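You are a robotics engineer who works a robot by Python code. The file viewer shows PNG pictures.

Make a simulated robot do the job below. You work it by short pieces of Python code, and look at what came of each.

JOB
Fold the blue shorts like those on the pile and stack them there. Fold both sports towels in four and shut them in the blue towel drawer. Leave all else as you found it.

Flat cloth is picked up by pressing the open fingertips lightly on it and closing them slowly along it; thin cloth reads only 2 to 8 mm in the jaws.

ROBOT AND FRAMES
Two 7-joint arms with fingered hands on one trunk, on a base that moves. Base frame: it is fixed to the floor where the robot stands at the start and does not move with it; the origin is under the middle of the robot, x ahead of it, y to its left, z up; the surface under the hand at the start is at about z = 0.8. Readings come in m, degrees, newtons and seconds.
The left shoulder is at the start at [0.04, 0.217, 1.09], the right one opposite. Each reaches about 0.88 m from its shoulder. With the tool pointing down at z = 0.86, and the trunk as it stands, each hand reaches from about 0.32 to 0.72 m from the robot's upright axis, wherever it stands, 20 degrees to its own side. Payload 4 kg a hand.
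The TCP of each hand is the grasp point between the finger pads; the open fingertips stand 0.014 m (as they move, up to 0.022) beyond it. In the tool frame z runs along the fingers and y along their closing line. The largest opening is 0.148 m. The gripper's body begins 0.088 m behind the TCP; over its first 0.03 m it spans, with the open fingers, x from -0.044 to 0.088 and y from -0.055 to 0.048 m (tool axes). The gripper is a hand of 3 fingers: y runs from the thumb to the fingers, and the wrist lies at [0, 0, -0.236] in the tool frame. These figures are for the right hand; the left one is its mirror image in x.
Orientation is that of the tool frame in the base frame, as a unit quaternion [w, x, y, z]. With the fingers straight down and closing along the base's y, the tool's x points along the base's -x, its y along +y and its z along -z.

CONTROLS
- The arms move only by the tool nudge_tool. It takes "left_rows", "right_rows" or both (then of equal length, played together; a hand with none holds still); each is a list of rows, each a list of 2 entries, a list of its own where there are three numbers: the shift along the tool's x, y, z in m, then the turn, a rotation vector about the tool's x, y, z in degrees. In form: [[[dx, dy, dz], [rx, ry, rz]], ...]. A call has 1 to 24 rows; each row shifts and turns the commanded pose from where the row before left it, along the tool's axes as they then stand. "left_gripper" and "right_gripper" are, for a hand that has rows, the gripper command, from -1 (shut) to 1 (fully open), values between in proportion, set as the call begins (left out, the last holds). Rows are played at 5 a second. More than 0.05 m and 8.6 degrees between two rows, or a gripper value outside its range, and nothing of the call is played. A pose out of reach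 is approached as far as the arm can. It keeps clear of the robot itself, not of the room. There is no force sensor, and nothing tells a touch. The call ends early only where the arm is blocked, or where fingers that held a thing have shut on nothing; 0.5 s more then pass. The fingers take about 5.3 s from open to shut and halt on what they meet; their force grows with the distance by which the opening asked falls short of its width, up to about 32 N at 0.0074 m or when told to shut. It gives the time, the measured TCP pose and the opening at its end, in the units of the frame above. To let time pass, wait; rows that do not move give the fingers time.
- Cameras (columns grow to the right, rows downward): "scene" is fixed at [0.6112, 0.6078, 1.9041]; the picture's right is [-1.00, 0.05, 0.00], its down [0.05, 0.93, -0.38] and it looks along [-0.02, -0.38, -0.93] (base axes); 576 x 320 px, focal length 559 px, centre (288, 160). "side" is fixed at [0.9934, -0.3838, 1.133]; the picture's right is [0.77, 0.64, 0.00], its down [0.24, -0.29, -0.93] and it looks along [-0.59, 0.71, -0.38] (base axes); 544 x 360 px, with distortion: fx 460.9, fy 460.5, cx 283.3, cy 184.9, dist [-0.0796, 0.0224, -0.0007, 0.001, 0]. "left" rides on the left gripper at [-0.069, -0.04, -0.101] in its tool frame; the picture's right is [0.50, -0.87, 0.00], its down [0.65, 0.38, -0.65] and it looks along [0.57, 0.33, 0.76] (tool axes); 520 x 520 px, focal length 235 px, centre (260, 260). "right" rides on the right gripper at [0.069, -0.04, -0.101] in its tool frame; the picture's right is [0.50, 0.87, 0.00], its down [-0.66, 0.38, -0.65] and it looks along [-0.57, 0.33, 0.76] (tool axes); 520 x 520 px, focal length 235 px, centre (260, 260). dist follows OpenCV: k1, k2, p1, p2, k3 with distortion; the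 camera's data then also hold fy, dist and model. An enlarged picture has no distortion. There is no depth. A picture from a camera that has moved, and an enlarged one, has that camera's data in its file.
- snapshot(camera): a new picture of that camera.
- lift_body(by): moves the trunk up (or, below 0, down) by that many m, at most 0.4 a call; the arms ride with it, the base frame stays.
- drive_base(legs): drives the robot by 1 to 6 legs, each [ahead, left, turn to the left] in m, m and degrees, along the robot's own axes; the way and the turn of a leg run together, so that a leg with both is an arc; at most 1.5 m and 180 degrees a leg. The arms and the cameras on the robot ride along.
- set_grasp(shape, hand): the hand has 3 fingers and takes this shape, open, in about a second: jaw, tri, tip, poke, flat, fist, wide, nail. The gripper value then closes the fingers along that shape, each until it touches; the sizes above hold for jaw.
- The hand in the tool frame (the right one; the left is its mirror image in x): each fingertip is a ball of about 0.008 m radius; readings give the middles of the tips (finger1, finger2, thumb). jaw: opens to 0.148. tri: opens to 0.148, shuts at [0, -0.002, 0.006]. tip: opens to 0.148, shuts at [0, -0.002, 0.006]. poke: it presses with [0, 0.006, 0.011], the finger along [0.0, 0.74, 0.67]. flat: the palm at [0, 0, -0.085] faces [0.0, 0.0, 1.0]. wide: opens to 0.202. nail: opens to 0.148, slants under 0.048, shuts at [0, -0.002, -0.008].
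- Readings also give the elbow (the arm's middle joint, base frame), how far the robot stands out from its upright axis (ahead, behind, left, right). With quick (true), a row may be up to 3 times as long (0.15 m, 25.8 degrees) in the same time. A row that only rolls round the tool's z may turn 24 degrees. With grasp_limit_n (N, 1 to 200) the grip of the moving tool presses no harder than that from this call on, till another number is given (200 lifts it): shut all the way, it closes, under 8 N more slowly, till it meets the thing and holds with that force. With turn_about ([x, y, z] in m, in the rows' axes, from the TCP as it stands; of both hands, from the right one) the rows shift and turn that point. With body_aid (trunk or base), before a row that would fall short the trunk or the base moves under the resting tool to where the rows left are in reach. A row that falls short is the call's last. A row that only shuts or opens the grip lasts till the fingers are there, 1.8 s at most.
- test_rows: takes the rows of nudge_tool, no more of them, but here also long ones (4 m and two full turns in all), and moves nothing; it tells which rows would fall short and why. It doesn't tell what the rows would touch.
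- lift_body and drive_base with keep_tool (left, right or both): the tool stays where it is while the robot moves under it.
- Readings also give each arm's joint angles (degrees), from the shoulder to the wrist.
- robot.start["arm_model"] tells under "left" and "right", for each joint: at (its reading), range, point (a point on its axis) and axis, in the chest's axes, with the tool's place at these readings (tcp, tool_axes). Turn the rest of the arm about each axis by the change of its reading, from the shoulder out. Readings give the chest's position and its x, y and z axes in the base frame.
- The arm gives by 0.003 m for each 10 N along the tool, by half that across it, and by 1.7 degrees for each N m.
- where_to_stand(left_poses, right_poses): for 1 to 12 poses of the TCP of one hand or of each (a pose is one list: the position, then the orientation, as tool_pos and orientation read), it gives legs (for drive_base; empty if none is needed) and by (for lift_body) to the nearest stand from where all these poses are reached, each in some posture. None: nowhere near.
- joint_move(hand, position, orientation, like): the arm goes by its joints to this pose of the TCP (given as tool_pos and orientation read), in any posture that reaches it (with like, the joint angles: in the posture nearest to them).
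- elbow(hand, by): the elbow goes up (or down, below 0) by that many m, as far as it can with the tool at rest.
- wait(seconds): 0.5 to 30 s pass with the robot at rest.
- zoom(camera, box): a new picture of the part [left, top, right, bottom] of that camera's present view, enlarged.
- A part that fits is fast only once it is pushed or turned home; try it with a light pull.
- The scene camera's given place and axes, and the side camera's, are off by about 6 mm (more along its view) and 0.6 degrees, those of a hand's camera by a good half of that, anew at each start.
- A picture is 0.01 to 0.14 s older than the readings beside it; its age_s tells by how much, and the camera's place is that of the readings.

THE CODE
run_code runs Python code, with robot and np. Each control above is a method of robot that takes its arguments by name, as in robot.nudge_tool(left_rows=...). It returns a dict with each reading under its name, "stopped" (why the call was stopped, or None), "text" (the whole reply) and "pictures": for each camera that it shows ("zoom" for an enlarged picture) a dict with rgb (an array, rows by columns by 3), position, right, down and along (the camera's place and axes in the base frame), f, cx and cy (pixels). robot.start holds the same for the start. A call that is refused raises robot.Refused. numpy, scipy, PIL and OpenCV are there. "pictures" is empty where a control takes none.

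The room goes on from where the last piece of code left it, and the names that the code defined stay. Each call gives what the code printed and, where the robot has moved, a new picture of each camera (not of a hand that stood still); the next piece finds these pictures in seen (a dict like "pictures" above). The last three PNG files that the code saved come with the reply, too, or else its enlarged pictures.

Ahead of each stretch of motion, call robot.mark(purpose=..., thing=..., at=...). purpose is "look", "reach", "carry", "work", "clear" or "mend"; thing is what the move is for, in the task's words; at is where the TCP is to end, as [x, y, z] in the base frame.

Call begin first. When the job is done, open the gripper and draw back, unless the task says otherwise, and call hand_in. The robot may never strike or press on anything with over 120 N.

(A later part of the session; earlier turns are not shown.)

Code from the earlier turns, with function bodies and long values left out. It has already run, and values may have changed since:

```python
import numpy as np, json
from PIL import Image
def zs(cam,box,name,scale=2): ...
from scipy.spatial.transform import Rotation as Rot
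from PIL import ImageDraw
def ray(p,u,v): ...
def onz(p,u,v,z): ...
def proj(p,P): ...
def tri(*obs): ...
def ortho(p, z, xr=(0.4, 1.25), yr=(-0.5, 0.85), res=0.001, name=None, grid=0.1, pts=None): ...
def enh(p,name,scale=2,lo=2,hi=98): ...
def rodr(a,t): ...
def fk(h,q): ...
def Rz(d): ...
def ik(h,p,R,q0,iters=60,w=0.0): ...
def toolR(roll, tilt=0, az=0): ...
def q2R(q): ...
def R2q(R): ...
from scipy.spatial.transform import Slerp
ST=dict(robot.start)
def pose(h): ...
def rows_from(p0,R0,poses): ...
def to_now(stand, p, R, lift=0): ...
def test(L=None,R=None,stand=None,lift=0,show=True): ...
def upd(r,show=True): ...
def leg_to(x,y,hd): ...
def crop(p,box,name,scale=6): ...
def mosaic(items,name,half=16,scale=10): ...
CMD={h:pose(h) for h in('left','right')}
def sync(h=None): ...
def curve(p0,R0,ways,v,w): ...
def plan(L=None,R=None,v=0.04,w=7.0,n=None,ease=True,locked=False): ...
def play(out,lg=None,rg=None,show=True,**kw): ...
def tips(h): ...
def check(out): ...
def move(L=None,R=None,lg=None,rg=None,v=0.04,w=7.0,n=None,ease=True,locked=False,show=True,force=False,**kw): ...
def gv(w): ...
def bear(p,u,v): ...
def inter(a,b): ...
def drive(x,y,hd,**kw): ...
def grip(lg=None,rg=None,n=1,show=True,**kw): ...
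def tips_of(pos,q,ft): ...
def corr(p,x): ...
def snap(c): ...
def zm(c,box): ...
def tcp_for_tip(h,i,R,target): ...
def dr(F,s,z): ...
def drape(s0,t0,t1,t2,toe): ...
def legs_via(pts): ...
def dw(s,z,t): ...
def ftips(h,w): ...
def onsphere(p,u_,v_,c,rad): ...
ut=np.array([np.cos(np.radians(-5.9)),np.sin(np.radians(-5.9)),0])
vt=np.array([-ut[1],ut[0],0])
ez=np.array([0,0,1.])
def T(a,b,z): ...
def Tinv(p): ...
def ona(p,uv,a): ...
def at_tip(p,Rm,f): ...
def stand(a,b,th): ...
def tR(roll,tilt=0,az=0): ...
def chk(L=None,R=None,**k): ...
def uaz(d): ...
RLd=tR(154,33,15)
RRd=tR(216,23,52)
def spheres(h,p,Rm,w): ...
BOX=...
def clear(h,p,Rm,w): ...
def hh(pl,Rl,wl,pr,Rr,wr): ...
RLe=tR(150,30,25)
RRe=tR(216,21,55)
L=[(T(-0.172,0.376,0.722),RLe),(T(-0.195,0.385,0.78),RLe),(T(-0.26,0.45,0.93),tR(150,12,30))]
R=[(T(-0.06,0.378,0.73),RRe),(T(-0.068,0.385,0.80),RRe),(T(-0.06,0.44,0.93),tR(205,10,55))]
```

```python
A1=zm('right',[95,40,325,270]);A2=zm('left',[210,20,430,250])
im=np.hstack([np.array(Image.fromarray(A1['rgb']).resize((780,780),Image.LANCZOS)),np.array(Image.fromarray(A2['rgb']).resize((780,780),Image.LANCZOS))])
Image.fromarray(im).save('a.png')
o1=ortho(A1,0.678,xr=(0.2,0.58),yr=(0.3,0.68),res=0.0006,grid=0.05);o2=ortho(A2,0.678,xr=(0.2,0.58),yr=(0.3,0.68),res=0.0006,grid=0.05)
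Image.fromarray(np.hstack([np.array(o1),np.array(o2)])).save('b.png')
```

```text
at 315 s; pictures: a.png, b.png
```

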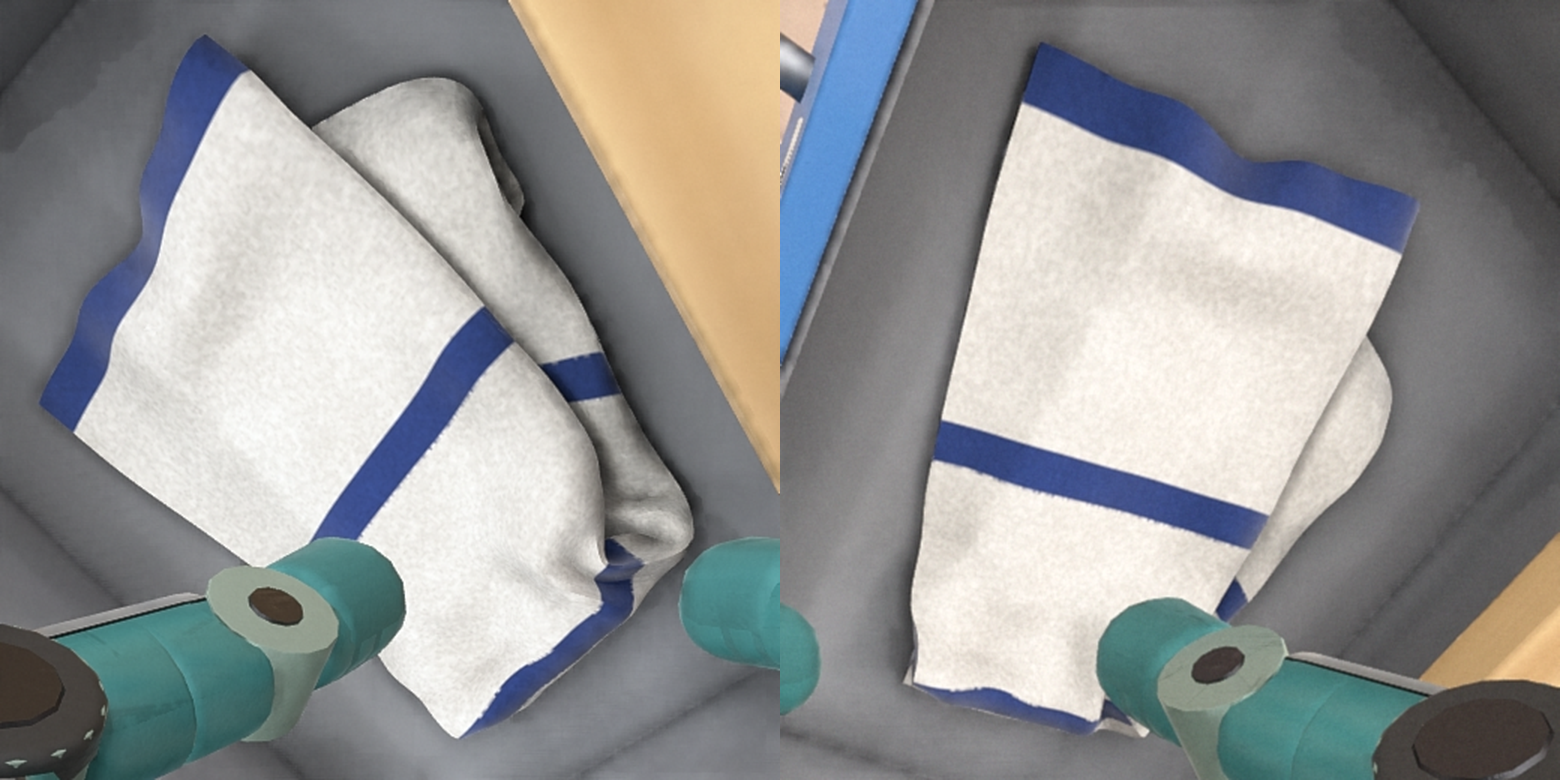

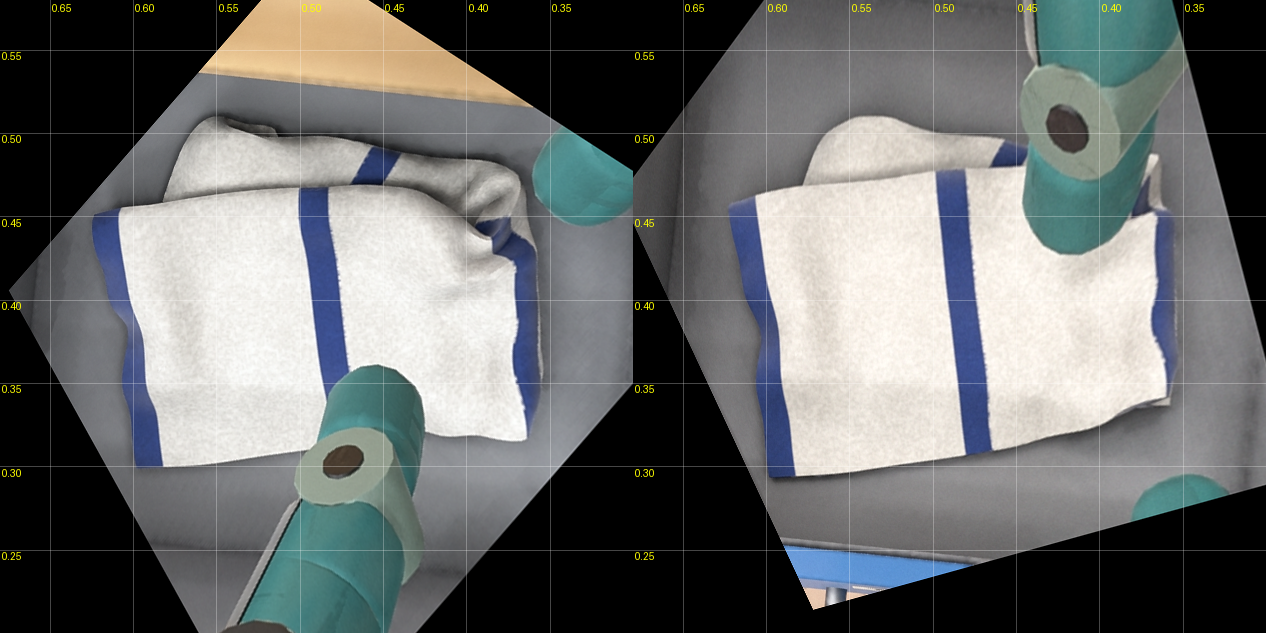

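```python
def tipF(h,k,w):
    r=w/2+0.008;s=1 if h=='right' else -1
    az=[30,150,-90][k];return np.array([s*r*np.cos(np.radians(az)),r*np.sin(np.radians(az)),0.006])
def minclear(h,p,Rm,w,skip=('floor',)):
    return min(float(v.split()[0]) for k,v in clear(h,p,Rm,w).items() if k not in skip)
w=0.012
Pn=np.array([0.492,0.495,0.675]);Q0=np.array([0.44,0.609,0.675]);Q1=np.array([0.495,0.597,0.675])
def cands(h,pts,rolls):
    out=[]
    for roll in rolls:
      for tl in(20,28,36,44):
        for az in range(-30,91,10):
            Rm=tR(roll,tl,az);fs=[Rm@tipF(h,k,w) for k in range(3)];k=int(np.argmin([f[2] for f in fs]))
            zz=sorted(f[2] for f in fs)
            if zz[1]-zz[0]<0.005: continue
            c=min(minclear(h,q-fs[k],Rm,w) for q in pts)
            if c>0.012: out.append((c,roll,tl,az,Rm,fs[k]))
    return out
CR=cands('right',[Pn],range(170,241,10));CL=cands('left',[Q0,Q1],range(110,201,10))
print(len(CR),len(CL))
best=[]
for a in CR:
    A=spheres('right',Pn-a[5],a[4],w);Ac=np.array([x[1] for x in A]);Ar=np.array([x[2] for x in A])
    for b in CL:
        m=9
        for q in(Q0,Q1):
            key=(b[1:4],q[0])
            if key not in globals().setdefault('_c',{}):
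                B=spheres('left',q-b[5],b[4],w);_c[key]=(np.array([x[1] for x in B]),np.array([x[2] for x in B]))
            Bc,Br=_c[key];m=min(m,(np.linalg.norm(Ac[:,None]-Bc[None],axis=2)-Ar[:,None]-Br[None]).min())
        best.append((round(min(a[0],b[0],m-0.005),3),round(a[0],3),round(b[0],3),round(m,3),a[1:4],b[1:4]))
best.sort(reverse=True)
for x in best[:12]: print(x)
```

```text
84 19
(np.float64(-0.009), 0.018, 0.015, np.float64(-0.004), (200, 44, 50), (120, 28, 60))
(np.float64(-0.01), 0.019, 0.015, np.float64(-0.005), (170, 44, 30), (120, 28, 60))
(np.float64(-0.011), 0.015, 0.015, np.float64(-0.006), (190, 44, 50), (120, 28, 60))
(np.float64(-0.012), 0.026, 0.015, np.float64(-0.007), (190, 44, 40), (120, 28, 60))
(np.float64(-0.012), 0.026, 0.015, np.float64(-0.007), (180, 44, 30), (120, 28, 60))
(np.float64(-0.012), 0.019, 0.015, np.float64(-0.007), (210, 44, 50), (120, 28, 60))
(np.float64(-0.012), 0.017, 0.015, np.float64(-0.007), (180, 44, 40), (120, 28, 60))
(np.float64(-0.012), 0.015, 0.016, np.float64(-0.007), (190, 44, 50), (120, 44, 50))
(np.float64(-0.013), 0.028, 0.015, np.float64(-0.008), (200, 44, 40), (120, 28, 60))
(np.float64(-0.013), 0.016, 0.016, np.float64(-0.008), (230, 44, 60), (120, 44, 50))
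(np.float64(-0.013), 0.015, 0.014, np.float64(-0.008), (190, 44, 50), (110, 44, 50))
(np.float64(-0.014), 0.031, 0.015, np.float64(-0.009), (190, 44, 30), (120, 28, 60))
at 315 s; pictures: none, as the robot has not moved
```

```python
def pairpose(P,Q,tilt):
    # left hand, two fingers on P and Q, thumb raised on the right of P->Q
    d=Q-P;dist=np.linalg.norm(d[:2]);az=np.degrees(np.arctan2(d[1],d[0]))-90
    r=dist/np.sqrt(3);Rm=toolR(az+90,tilt,az)
    return (P+Q)/2-Rm@np.array([0,r/2,0.006]),Rm,2*(r-0.008)
zc=0.675
P=np.array([0.491,0.533,zc]);Q0=np.array([0.442,0.608,zc]);Q1=np.array([0.494,0.594,zc])
path=[pairpose(P,Q0+(Q1-Q0)*s,33) for s in np.linspace(0,1,5)]
for p_,Rm,w_ in path:
    print(Tinv(p_).round(3),round(w_,3),clear('left',p_,Rm,w_),hh(p_,Rm,w_,*pose('right'),0.05))
p0,R0,w0=path[0]
app=[(p0+[-0.05,-0.04,0.14],Rot.from_matrix([CMD['left'][1],R0]).mean([0.3,0.7]).as_matrix()),(p0+[-0.012,-0.01,0.045],R0),(p0,R0)]
for p_,Rm in app: print(clear('left',p_,Rm,w0),hh(p_,Rm,w0,*pose('right'),0.05))
chk(L=app+[(a,b) for a,b,c in path[1:]]);
```

```text
[-0.052  0.578  0.694] 0.087 {'table': '0.017 kn', 'front': '0.119 wrist', 'near': '0.192 wrist', 'far': '0.027 cam', 'floor': '0.002 tip'} (0.019, 'wrist', 'dip')
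[-0.046  0.574  0.693] 0.076 {'table': '0.014 kn', 'front': '0.116 wrist', 'near': '0.198 wrist', 'far': '0.025 cam', 'floor': '0.002 tip'} (0.023, 'wrist', 'dip')
[-0.04   0.57   0.691] 0.067 {'table': '0.013 kn', 'front': '0.113 wrist', 'near': '0.208 wrist', 'far': '0.022 cam', 'floor': '0.002 tip'} (0.03, 'wrist', 'dip')
[-0.034  0.567  0.69 ] 0.059 {'table': '0.013 kn', 'front': '0.111 wrist', 'near': '0.214 kn', 'far': '0.019 cam', 'floor': '0.002 tip'} (0.039, 'wrist', 'dip')
[-0.028  0.563  0.69 ] 0.055 {'table': '0.013 kn', 'front': '0.112 wrist', 'near': '0.219 kn', 'far': '0.018 cam', 'floor': '0.002 tip'} (0.05, 'wrist', 'dip')
{'table': '0.073 tip', 'front': '0.122 dip', 'near': '0.189 dip', 'far': '0.100 tip', 'floor': '0.142 tip'} (-0.002, 'palm', 'dip')
{'table': '0.013 dip', 'front': '0.133 palm', 'near': '0.202 kn', 'far': '0.041 dip', 'floor': '0.047 tip'} (0.011, 'wrist', 'kn')
{'table': '0.017 kn', 'front': '0.119 wrist', 'near': '0.192 wrist', 'far': '0.027 cam', 'floor': '0.002 tip'} (0.019, 'wrist', 'dip')
16 every row is in reach
at 315 s; pictures: scene, side
```

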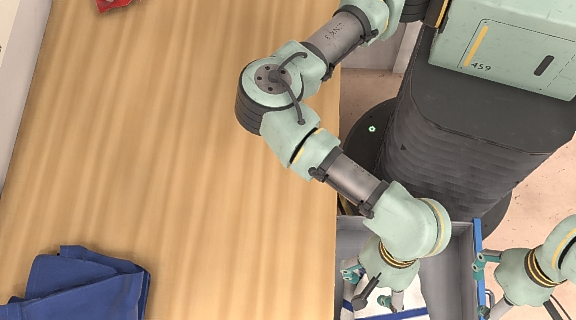

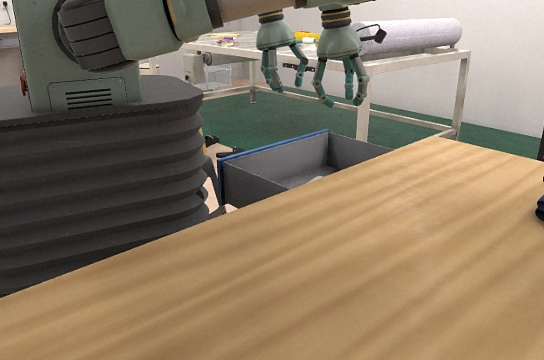

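```python
robot.mark(purpose='work',thing='white sports towel',at=p0.round(3).tolist())
L=[app[0],(p0+[-0.008,-0.006,0.035],R0)]
R=[(T(0.06,0.38,0.95),tR(190,8,40)),(T(0.10,0.36,0.96),tR(185,8,40))]
out=plan(L,R,v=0.035);print(min(hh(*a,0.087,*b,0.05) for a,b in zip(out['left'],out['right'])),min(minclear('left',*a,0.087) for a in out['left']))
r=move(L,R,v=0.035,lg=gv(w0))
PLz=snap('left')
im=Image.fromarray(PLz['rgb']).resize((1040,1040),Image.LANCZOS);d=ImageDraw.Draw(im)
for q in(P,Q0,Q1):
    u,v=proj(PLz,np.array([q[0],q[1],0.675]))*2;d.ellipse([u-6,v-6,u+6,v+6],outline=(255,0,0),width=2)
im.save('a.png')
```

```text
(0.088, 'wrist', 'wrist') 0.01
stopped None t 318.9 base [0.155, -0.0114, 69.2] chest z 1.0903
  left [0.4741, 0.5764, 0.7302] z [ 0.46  0.3  -0.84] w 0.0864 q [69.8, 3.1, -84.0, 61.7, -142.1, 63.7, 10.4] elb [0.099, 0.423, 0.968]
  right [0.6108, 0.3488, 0.9595] z [ 0.11  0.07 -0.99] w 0.0515 q [112.3, 51.3, -102.0, 105.8, -119.7, 111.6, -3.1] elb [0.705, 0.077, 1.181]
  err left [0.2 1.8 1.1] deg 0.1 tips [[0.4344, 0.6037, 0.7106], [0.4821, 0.5289, 0.7112], [0.5131, 0.6012, 0.7524]]
  err right [ 0.3  1.  -0.5] deg 0.2 tips [[0.6402, 0.3321, 0.9555], [0.5824, 0.3333, 0.9484], [0.6116, 0.3821, 0.9559]]
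at 319 s; pictures: scene, right, left, side, a.png
```

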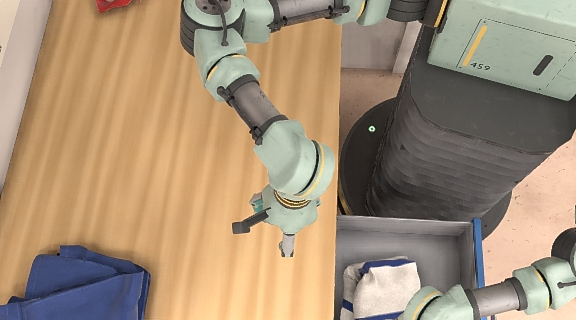

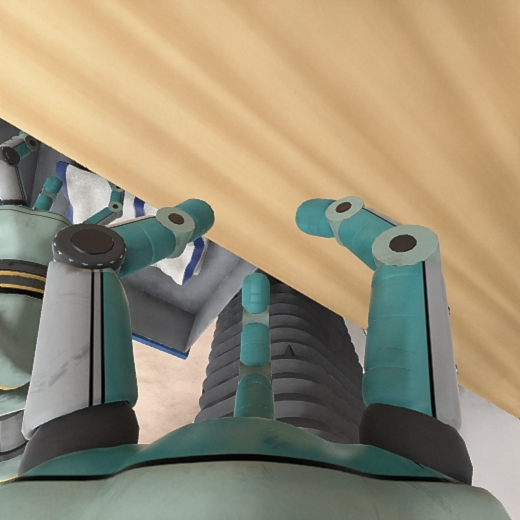

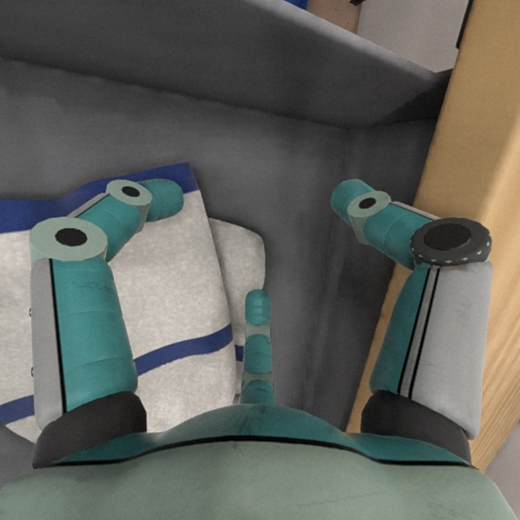

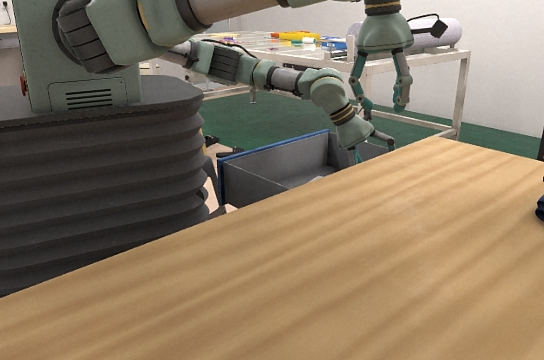

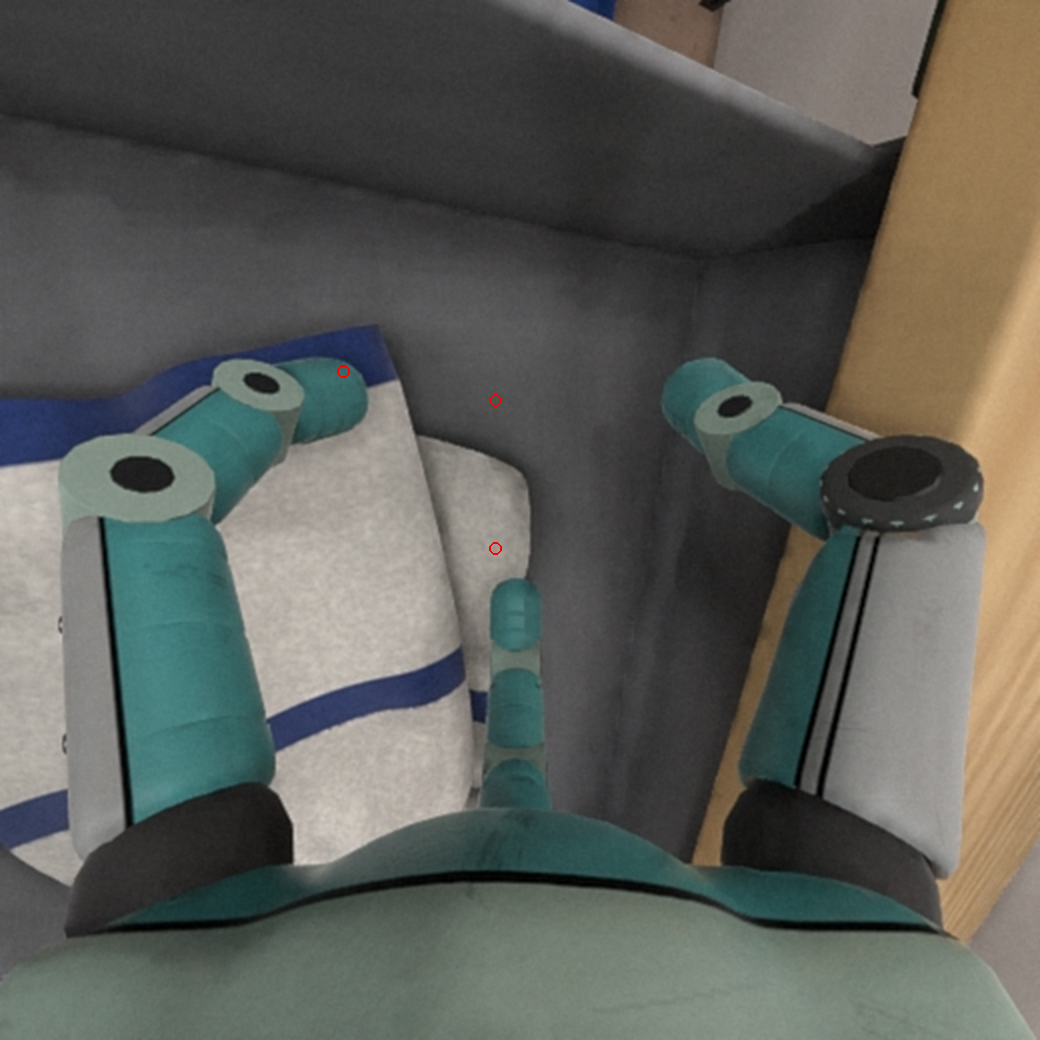

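```python
r=move(L=[(p0,R0)],n=4)
e=pose('left')[0][2]-p0[2]
if e<0.0012:
    path=[(a-0.002*ez,b,c) for a,b,c in path];print('lower')
r=move(L=[(a,b) for a,b,c in path[1:]],n=7,ease=False,lg=gv(path[-1][2]),grasp_limit_n=30)
PLz=snap('left');Image.fromarray(PLz['rgb']).resize((1040,1040),Image.LANCZOS).save('a.png')
```

```text
stopped None t 320.2 base [0.155, -0.0114, 69.2] chest z 1.0904
  left [0.4818, 0.5822, 0.6967] z [ 0.46  0.29 -0.84] w 0.086 q [66.9, -0.5, -83.2, 52.4, -140.0, 58.4, 6.5] elb [0.117, 0.408, 0.951]
  right [0.6106, 0.3484, 0.9598] z [ 0.11  0.08 -0.99] w 0.0515 q [112.3, 51.3, -102.0, 105.7, -119.7, 111.5, -3.1] elb [0.705, 0.077, 1.181]
  err left [-0.1  1.6  2.6] deg 0.3 tips [[0.4421, 0.6097, 0.6774], [0.4907, 0.5355, 0.6794], [0.5208, 0.6071, 0.7189]]
stopped None t 322.4 base [0.155, -0.0114, 69.2] chest z 1.0888
  left [0.5048, 0.5661, 0.6892] z [ 0.54 -0.01 -0.84] w 0.0544 q [68.9, -16.3, -60.2, 9.0, -116.8, 63.3, -74.8] elb [0.202, 0.364, 0.98]
  right [0.6106, 0.3487, 0.9598] z [ 0.12  0.08 -0.99] w 0.0515 q [112.5, 51.2, -102.0, 105.8, -119.7, 111.8, -3.2] elb [0.705, 0.077, 1.18]
  err left [ 0.8  3.2 -0.4] deg 2.2 tips [[0.4938, 0.5977, 0.6752], [0.4935, 0.5356, 0.6746], [0.5373, 0.5653, 0.7032]]
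at 322 s; pictures: scene, left, side, a.png
```

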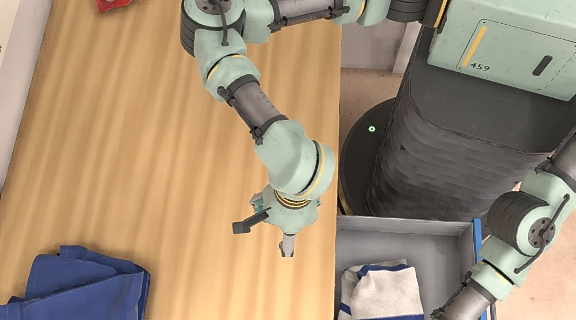

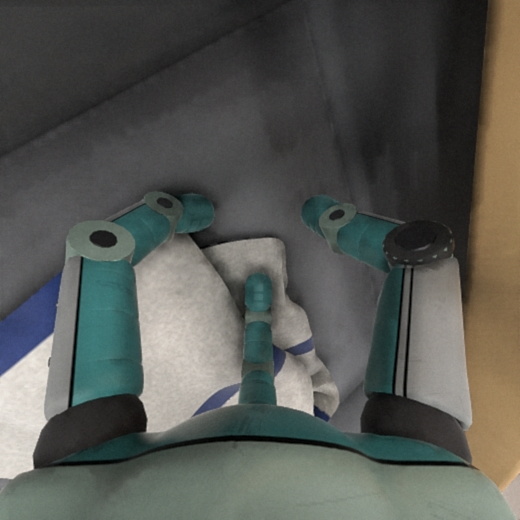

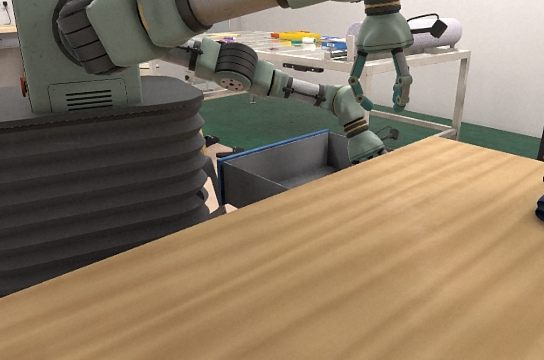

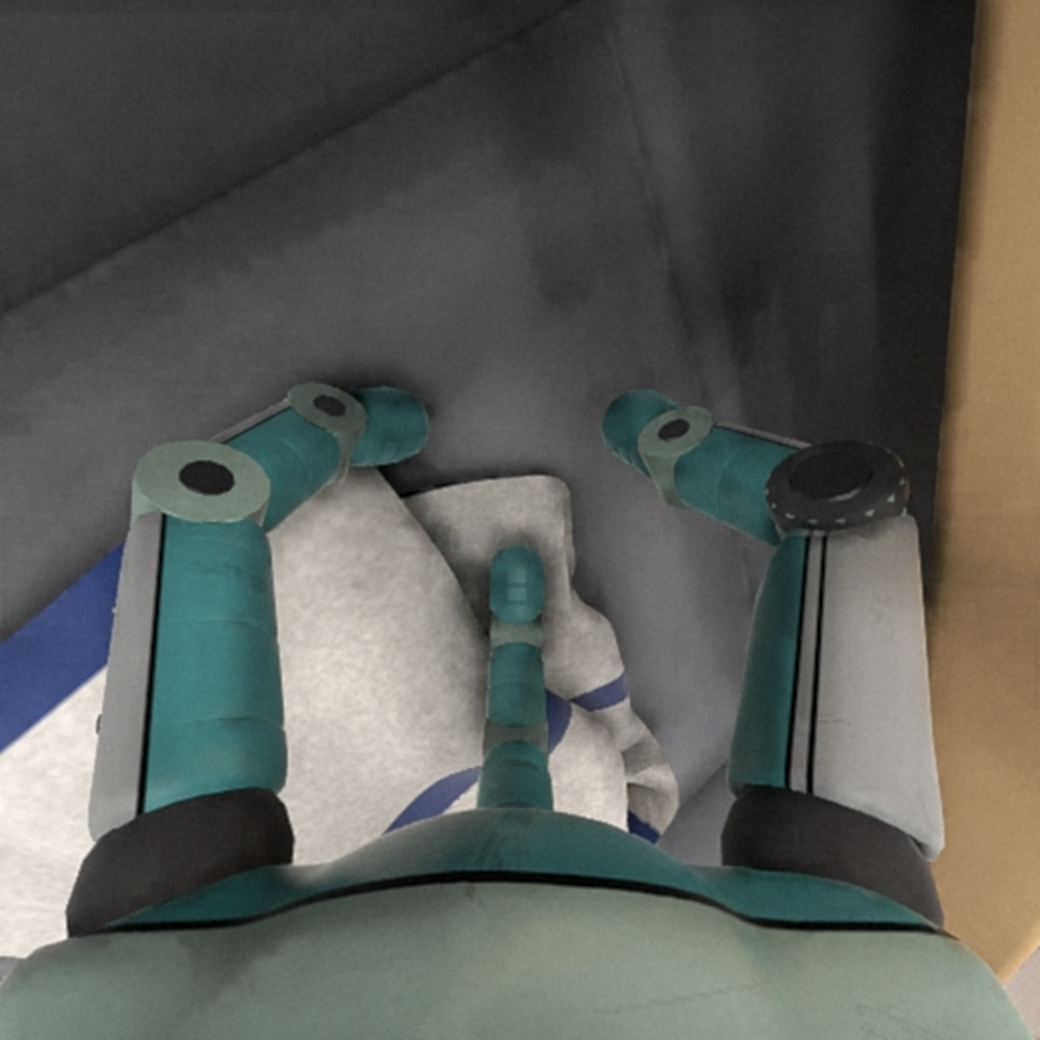

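```python
o1=ortho(PLz,0.675,xr=(0.2,0.58),yr=(0.3,0.68),res=0.0006,grid=0.05)
PRz=zm('right',[30,140,220,330]);o2=ortho(PRz,0.678,xr=(0.2,0.58),yr=(0.3,0.68),res=0.0006,grid=0.05)
Image.fromarray(np.hstack([np.array(o1),np.array(o2)])).save('b.png')
zs('scene',[320,230,480,320],'a.png',2)
```

```text
at 322 s; pictures: b.png, a.png
```

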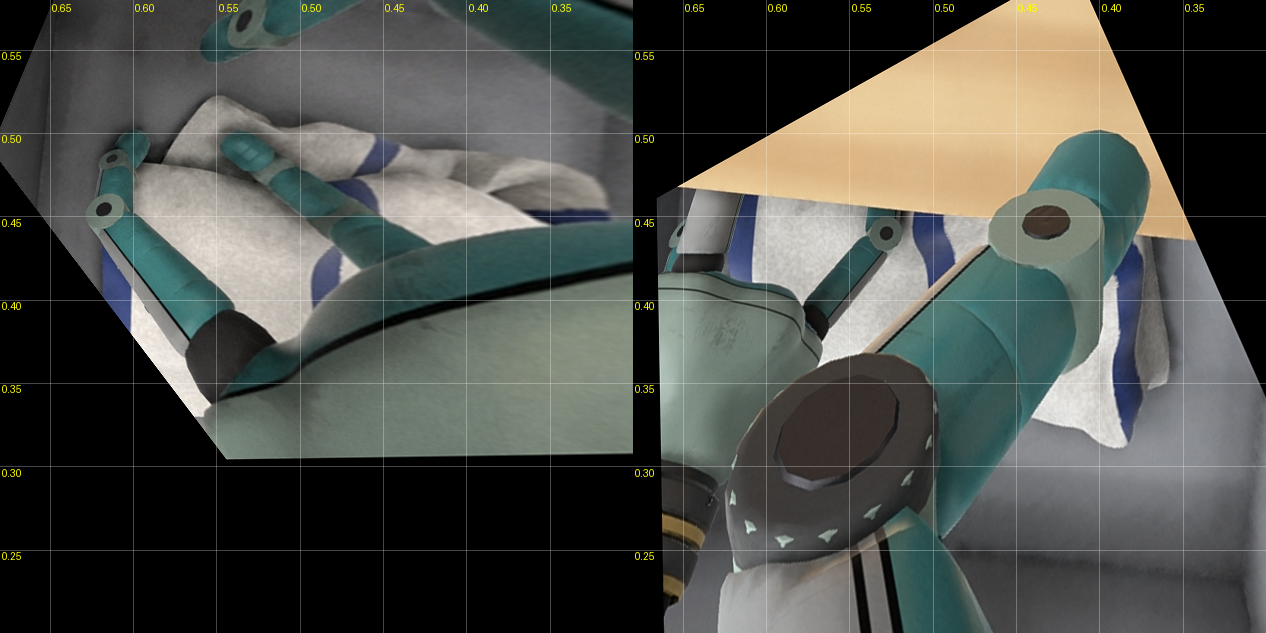

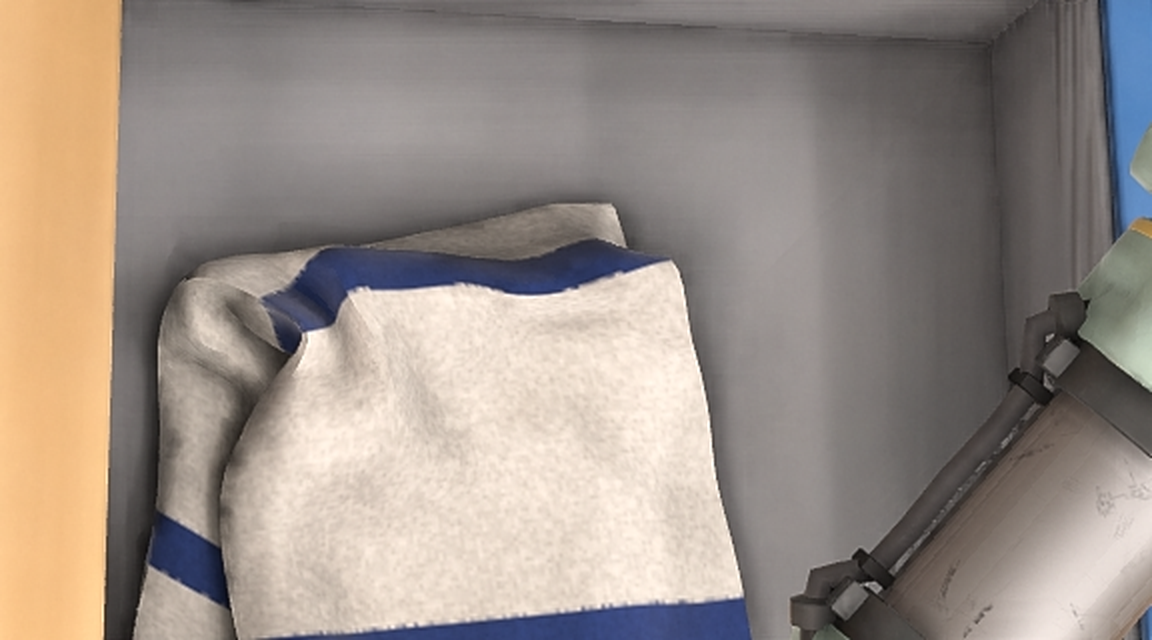

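```python
zc=0.673
P0=np.array([0.497,0.531,zc]);Q0=np.array([0.462,0.606,zc])
p0,R0,w0=pairpose(P0,Q0,33)
print(clear('left',p0+0.03*ez,R0,w0))
robot.mark(purpose='mend',thing='white sports towel',at=p0.round(3).tolist())
pc,Rc=CMD['left']
r=move(L=[(pc+0.018*ez-0.004*ut,Rc),(p0+0.033*ez-0.006*ut,R0)],v=0.015,lg=gv(w0),show=False)
r=upd(robot.drive_base(legs=[[0,0,-17]],keep_tool='left'));sync()
PLz=snap('left')
im=Image.fromarray(PLz['rgb']).resize((1040,1040),Image.LANCZOS);d=ImageDraw.Draw(im)
for q in(P0,Q0):
    u,v=proj(PLz,np.array([q[0],q[1],0.675]))*2;d.ellipse([u-6,v-6,u+6,v+6],outline=(255,0,0),width=2)
im.save('a.png')
ortho(PLz,0.675,xr=(0.2,0.58),yr=(0.3,0.68),res=0.0005,grid=0.05,name='b.png');
```

```text
{'table': '-0.003 kn', 'front': '0.140 wrist', 'near': '0.212 kn', 'far': '0.033 dip', 'floor': '0.030 tip'}
left hand would fall short: row 2, 3, 4, 5, 6 (row 2: joint 4 at its end (1 is at the shoulder); short by 0.012 m and 1.0 degrees; another posture of the arm reaches the last pose; with body_aid the robot looks for a place from which the rows are in reach)
left fingertips at the last pose, as now bent (base frame): [[0.463, 0.599, 0.71], [0.49, 0.544, 0.709], [0.515, 0.592, 0.738]]
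Traceback (most recent call last):
  File "code130", line 8, in <module>
    r=move(L=[(pc+0.018*ez-0.004*ut,Rc),(p0+0.033*ez-0.006*ut,R0)],v=0.015,lg=gv(w0),show=False)
  File "code11", line 60, in move
    if not check(out) and not force: raise RuntimeError('not reachable')
                                     ^^^^^^^^^^^^^^^^^^^^^^^^^^^^^^^^^^^
RuntimeError: not reachable
at 322 s; pictures: scene, side
```

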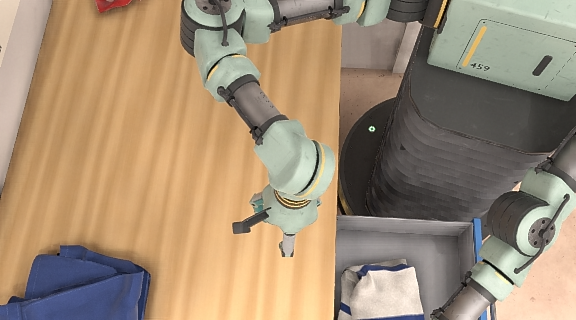

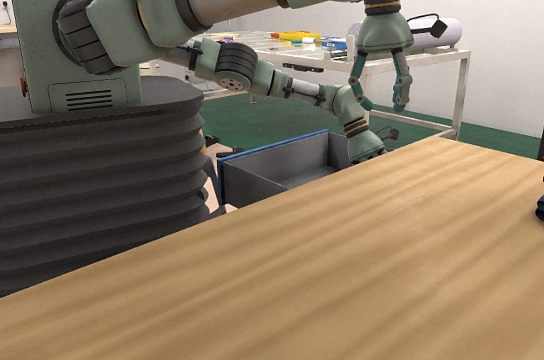

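```python
q=np.array(ST['left_joint angles'])
for q4 in(2,5,9,14,18,22,26,30,36,45,55):
    qq=q.copy();qq[3]=q4;pp,RR,pts,axs=fk('left',qq)
    W=pp-0.236*RR[:,2];print(q4,round(float(np.linalg.norm(W-np.array([0.0354,0.215,0.0013]))),4))
pc,Rc=CMD['left'];print(pc,pose('left')[0],ST['left_elbow'])
for nm,d_ in[('up',[0,0,0.01]),('up2',[0,0,0.025]),('out',[0.004,0.006,0.01]),('out2',[0.006,0.012,0.015])]:
    r=test(L=[(pc+np.array(d_),Rc)],show=False);print(nm,r['text'].split('\n')[0][:300])
```

```text
2 0.6436
5 0.6447
9 0.6454
14 0.6453
18 0.6443
22 0.6425
26 0.64
30 0.6367
36 0.6304
45 0.6177
55 0.5992
[0.50400441 0.56293421 0.68963426] [0.5048 0.5661 0.6892] [0.202, 0.364, 0.98]
up every row is in reach
up2 left hand would fall short: row 1 (row 1: joint 4 at its end (1 is at the shoulder); short by 0.017 m and 1.0 degrees; another posture of the arm reaches the last pose; with body_aid the robot looks for a place from which the rows are in reach)
out left hand would fall short: row 1 (row 1: the arm is stretched; short by 0.008 m and 1.0 degrees; the last pose is in reach with the trunk moved by -0.05 m; with body_aid the robot looks for a place from which the rows are in reach)
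out2 left hand would fall short: row 1 (row 1: the arm is stretched; short by 0.016 m and 2.0 degrees; the last pose is in reach with the trunk moved by -0.05 m; with body_aid the robot looks for a place from which the rows are in reach)
at 322 s; pictures: scene, side
```

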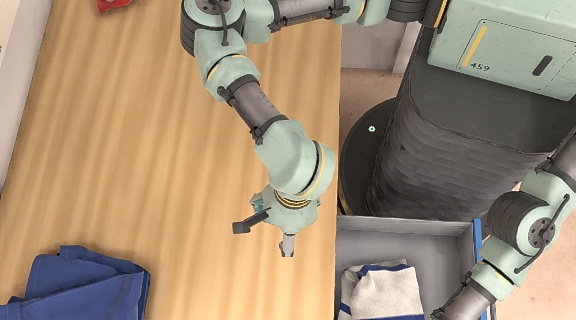

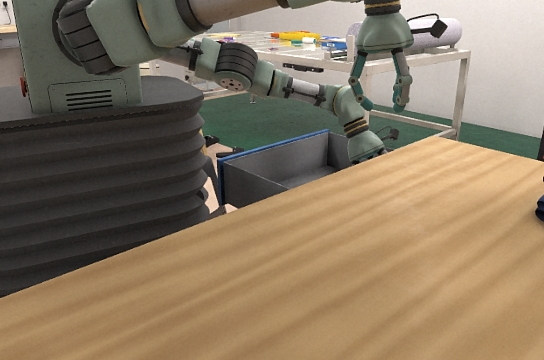

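```python
sh=np.array(ST['chest position'])+np.array(ST['chest axes']).T@np.array([0.0354,0.215,0.0013])
W=pc-0.236*Rc[:,2];uw=(W-sh)/np.linalg.norm(W-sh);print(np.linalg.norm(W-sh),uw)
up=ez-uw*(ez@uw);up/=np.linalg.norm(up)
for s in(0.001,0.002,0.003,0.004,0.005):
    r=test(L=[(pc+0.006*up+s*uw,Rc),(pc+0.012*up+s*uw,Rc),(pc+0.016*up-0.004*uw,Rc),(pc+0.022*ez-0.015*ut,Rc)],show=False);print(s,r['text'].split('\n')[0][:200])
for s in(0.0,):
  for ang in(-20,-10,10,20):
    Rq=Rz(ang)@Rc
    r=test(L=[(pc+0.008*ez,Rc),(pc+0.012*ez,Rz(ang/2)@Rc),(pc+0.022*ez-0.015*ut,Rq)],show=False);print(ang,r['text'].split('\n')[0][:200])
```

```text
0.6495261077208476 [ 0.62277753  0.71742861 -0.31216076]
0.001 every row is in reach
0.002 every row is in reach
0.003 every row is in reach
0.004 left hand would fall short: row 1 (row 1: the arm is stretched; short by 0.004 m and 1.0 degrees; another posture of the arm reaches the last pose; with body_aid the robot looks for a place from which
0.005 left hand would fall short: row 1 (row 1: the arm is stretched; short by 0.005 m and 2.0 degrees; another posture of the arm reaches the last pose; with body_aid the robot looks for a place from which
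-20 left hand would fall short: row 2, 3 (row 2: the arm is stretched; short by 0.004 m and 7.0 degrees; the last pose is in reach with the trunk moved by -0.15 m; with body_aid the robot looks for a plac
-10 every row is in reach
10 left hand would fall short: row 2 (row 2: joint 4 at its end (1 is at the shoulder); short by 0.004 m and 5.0 degrees; another posture of the arm reaches the last pose; with body_aid the robot looks f
20 left hand would fall short: row 2 (row 2: joint 4 at its end (1 is at the shoulder); short by 0.005 m and 10.0 degrees; another posture of the arm reaches the last pose; with body_aid the robot looks
at 322 s; pictures: scene, side
```

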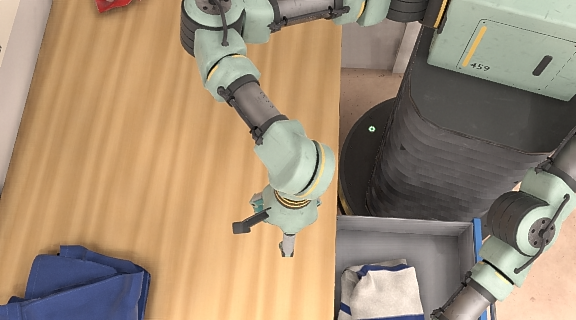

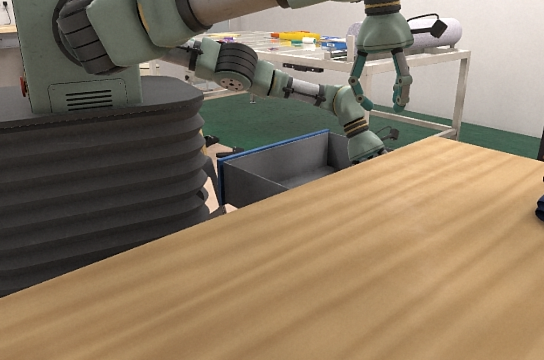

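```python
v=np.array([-0.005,0.0087,0.01]);v-=uw*(v@uw)
end=p0+0.03*ez-0.022*ut
Rmid=Rot.from_matrix([Rc,R0]).mean([0.65,0.35]).as_matrix();Rmid2=Rot.from_matrix([Rc,R0]).mean([0.3,0.7]).as_matrix()
for s in(0.001,0.002,0.0,0.003):
    seq=[(pc+0.5*v+s*uw,Rc),(pc+v+s*uw,Rc),(pc+1.2*v-0.004*uw,Rc),(pc+0.02*ez-0.02*ut+0.008*vt,Rc),((pc+0.02*ez-0.02*ut+0.008*vt)*0.65+end*0.35,Rmid),((pc+0.02*ez-0.02*ut+0.008*vt)*0.3+end*0.7,Rmid2),(end,R0)]
    r=robot.test_rows(left_rows=rows_from(pc,Rc,seq));t=r['text'].split('\n')[0];print(s,t[:200])
    if t.startswith('every'): break
print([round(minclear('left',a,b,0.07),3) for a,b in seq],[round(np.linalg.norm(b),1) for a,b in rows_from(pc,Rc,seq)])
```

```text
0.001 every row is in reach
[0.007, 0.002, -0.001, 0.004, 0.009, 0.015, 0.018] [np.float64(0.0), np.float64(0.0), np.float64(0.0), np.float64(0.0), np.float64(9.7), np.float64(9.9), np.float64(8.3)]
at 322 s; pictures: scene, side
```

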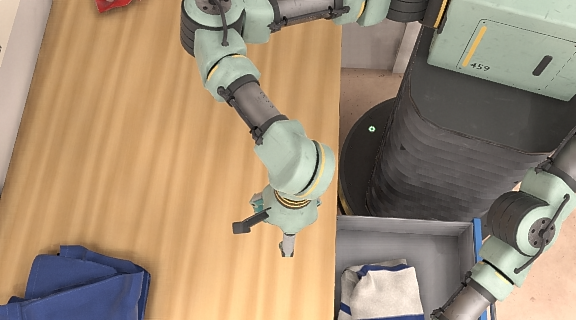

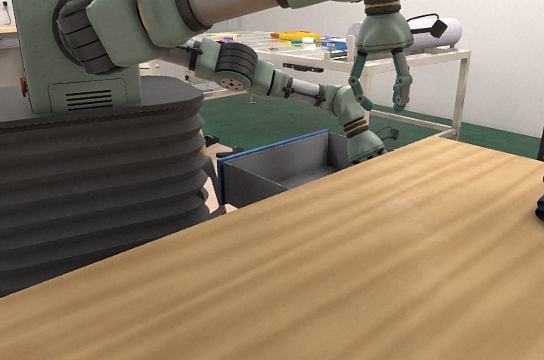

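```python
v=np.array([-0.006,0.008,0.006]);v-=uw*(v@uw)
m=pc+0.016*ez-0.022*ut+0.008*vt
ok=False
for s in(0.001,0.002,0.0,0.003):
    seq=[(pc+0.5*v+s*uw,Rc),(pc+v+s*uw,Rc),(pc+1.2*v-0.004*uw,Rc),(m,Rc)]+[(m+(end-m)*k,Slerp([0,1],Rot.from_matrix([Rc,R0]))(k).as_matrix()) for k in(0.25,0.5,0.75,1)]
    r=robot.test_rows(left_rows=rows_from(pc,Rc,seq));t=r['text'].split('\n')[0];print(s,t[:200])
    if t.startswith('every'): ok=True;break
cl=[round(minclear('left',a,b,0.056 if i<4 else 0.08),3) for i,(a,b) in enumerate(seq)];print(cl)
if ok and min(cl)>0.004:
    robot.mark(purpose='mend',thing='white sports towel',at=p0.round(3).tolist())
    r=play({'left':seq})
```

```text
0.001 every row is in reach
[0.011, 0.008, 0.007, 0.011, 0.007, 0.011, 0.012, 0.013]
stopped None t 324.5 base [0.155, -0.0114, 69.2] chest z 1.089
  left [0.4711, 0.5779, 0.7214] z [ 0.49  0.25 -0.84] w 0.054 q [64.3, 3.2, -73.1, 60.3, -145.4, 66.4, -4.6] elb [0.093, 0.413, 0.939]
  right [0.611, 0.3484, 0.9592] z [ 0.11  0.07 -0.99] w 0.0515 q [112.4, 51.3, -102.0, 105.8, -119.7, 111.7, -3.2] elb [0.705, 0.077, 1.18]
  err left [-1.7  0.   0.4] deg 2.2 tips [[0.4465, 0.5999, 0.7066], [0.4753, 0.5458, 0.7066], [0.5002, 0.5923, 0.7356]]
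at 324 s; pictures: scene, left, side
```

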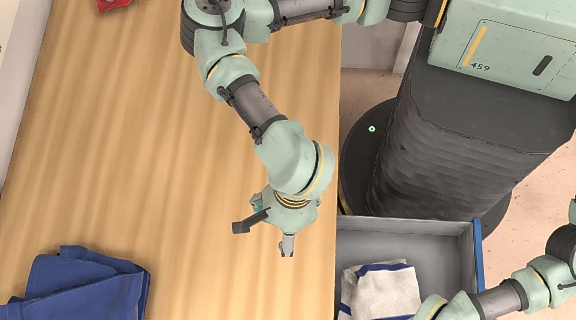

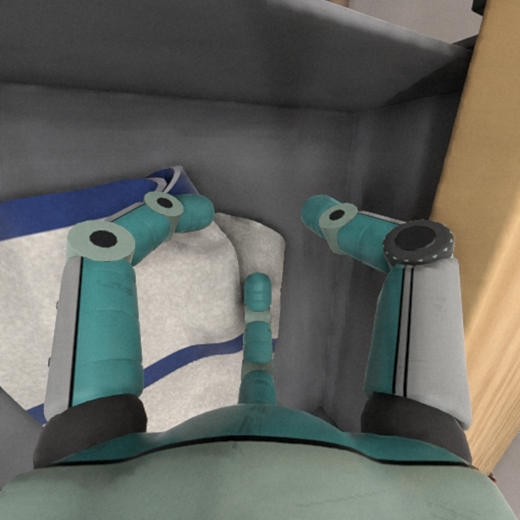

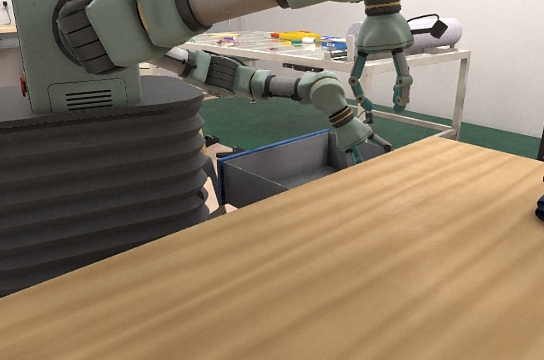

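```python
sync()
PLz=zm('left',[60,120,320,380]);Image.fromarray(PLz['rgb']).resize((1040,1040),Image.LANCZOS).save('a.png')
PLf=snap('left');ortho(PLf,0.675,xr=(0.2,0.58),yr=(0.3,0.68),res=0.0005,grid=0.05,name='b.png');
```

```text
at 324 s; pictures: a.png, b.png
```

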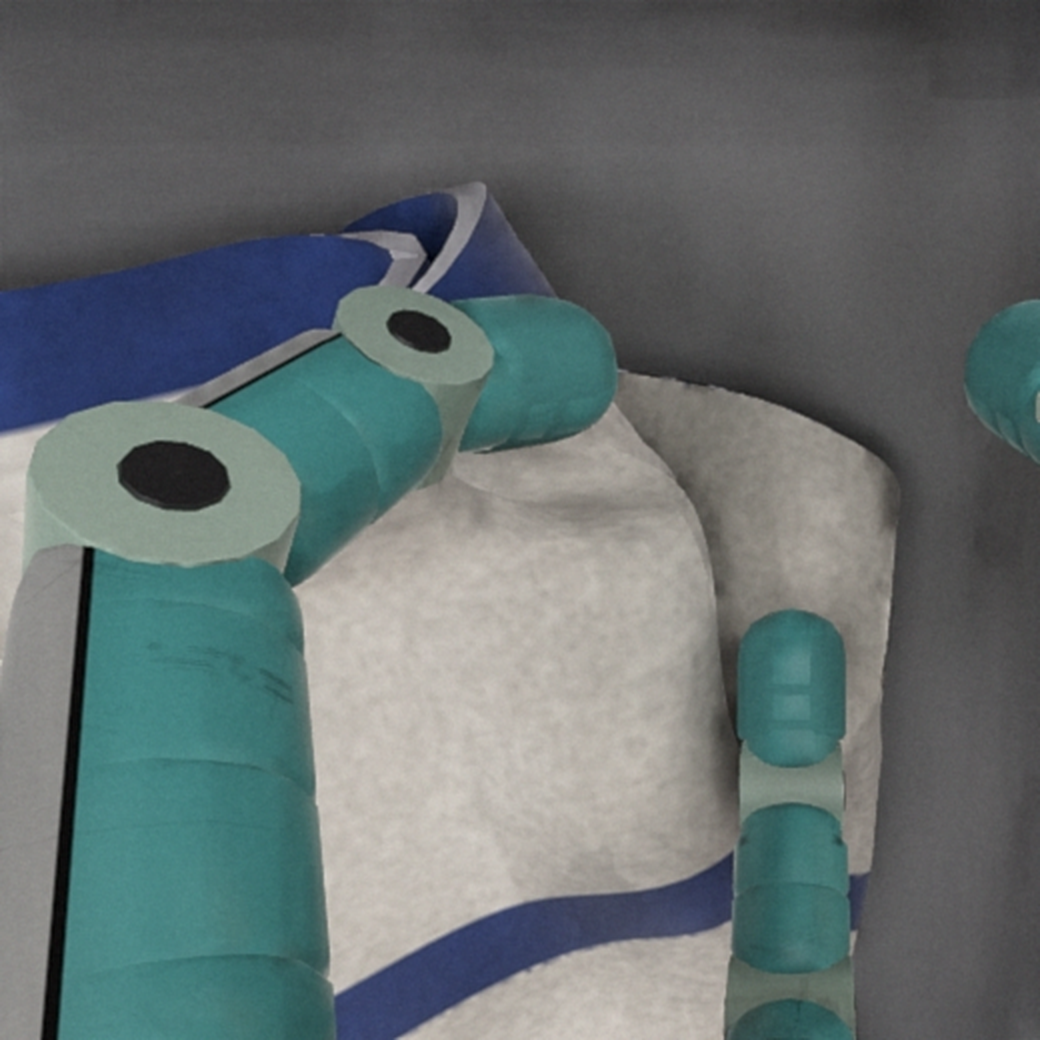

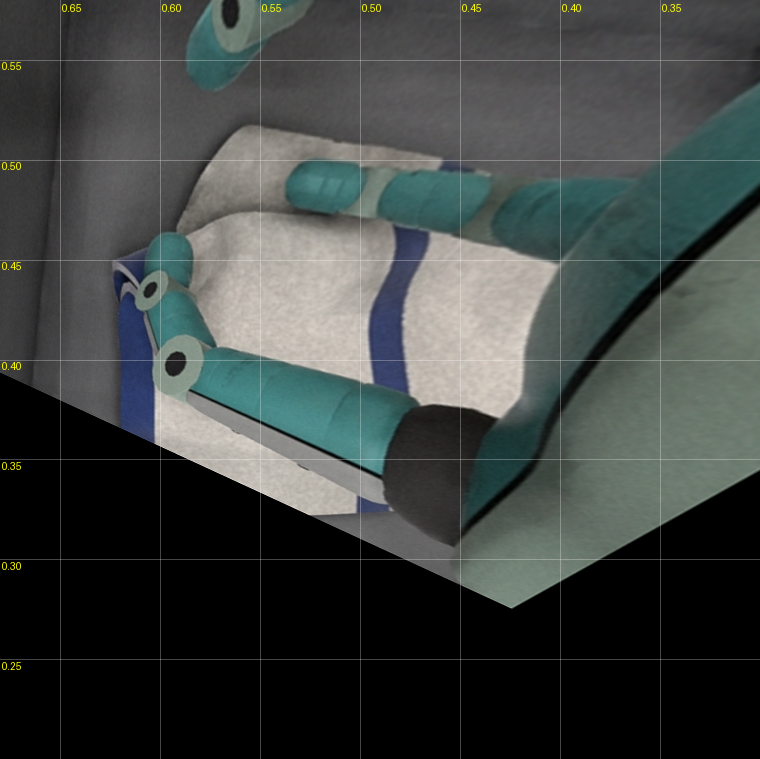

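```python
pc,Rc=CMD['left']
tgt=pc+0.024*ez+0.002*ut
print(clear('left',tgt,R0,w0))
assert minclear('left',tgt,R0,w0)>0.005
r=move(L=[(tgt,R0)],n=4,lg=gv(w0),show=False)
r=upd(robot.drive_base(legs=[[0,0,-17]],keep_tool='left'));sync()
PLz=zm('left',[60,120,320,380]);Image.fromarray(PLz['rgb']).resize((1040,1040),Image.LANCZOS).save('a.png')
PLf=snap('left');ortho(PLf,0.675,xr=(0.2,0.58),yr=(0.3,0.68),res=0.0005,grid=0.05,name='b.png');
```

```text
{'table': '0.010 dip', 'front': '0.132 palm', 'near': '0.212 kn', 'far': '0.033 dip', 'floor': '0.054 tip'}
stopped None t 328.9 base [0.1551, -0.0114, 52.1] chest z 1.088
  left [0.4723, 0.5779, 0.7453] z [ 0.49  0.23 -0.84] w 0.0792 q [62.5, 28.2, -69.7, 83.6, -149.5, 74.4, 5.3] elb [0.077, 0.483, 0.943]
  right [0.6955, 0.2001, 0.9592] z [ 0.13  0.04 -0.99] w 0.0515 q [112.5, 51.3, -102.0, 105.7, -119.6, 111.7, -3.4] elb [0.706, -0.088, 1.179]
at 329 s; pictures: scene, right, left, side, a.png, b.png
```

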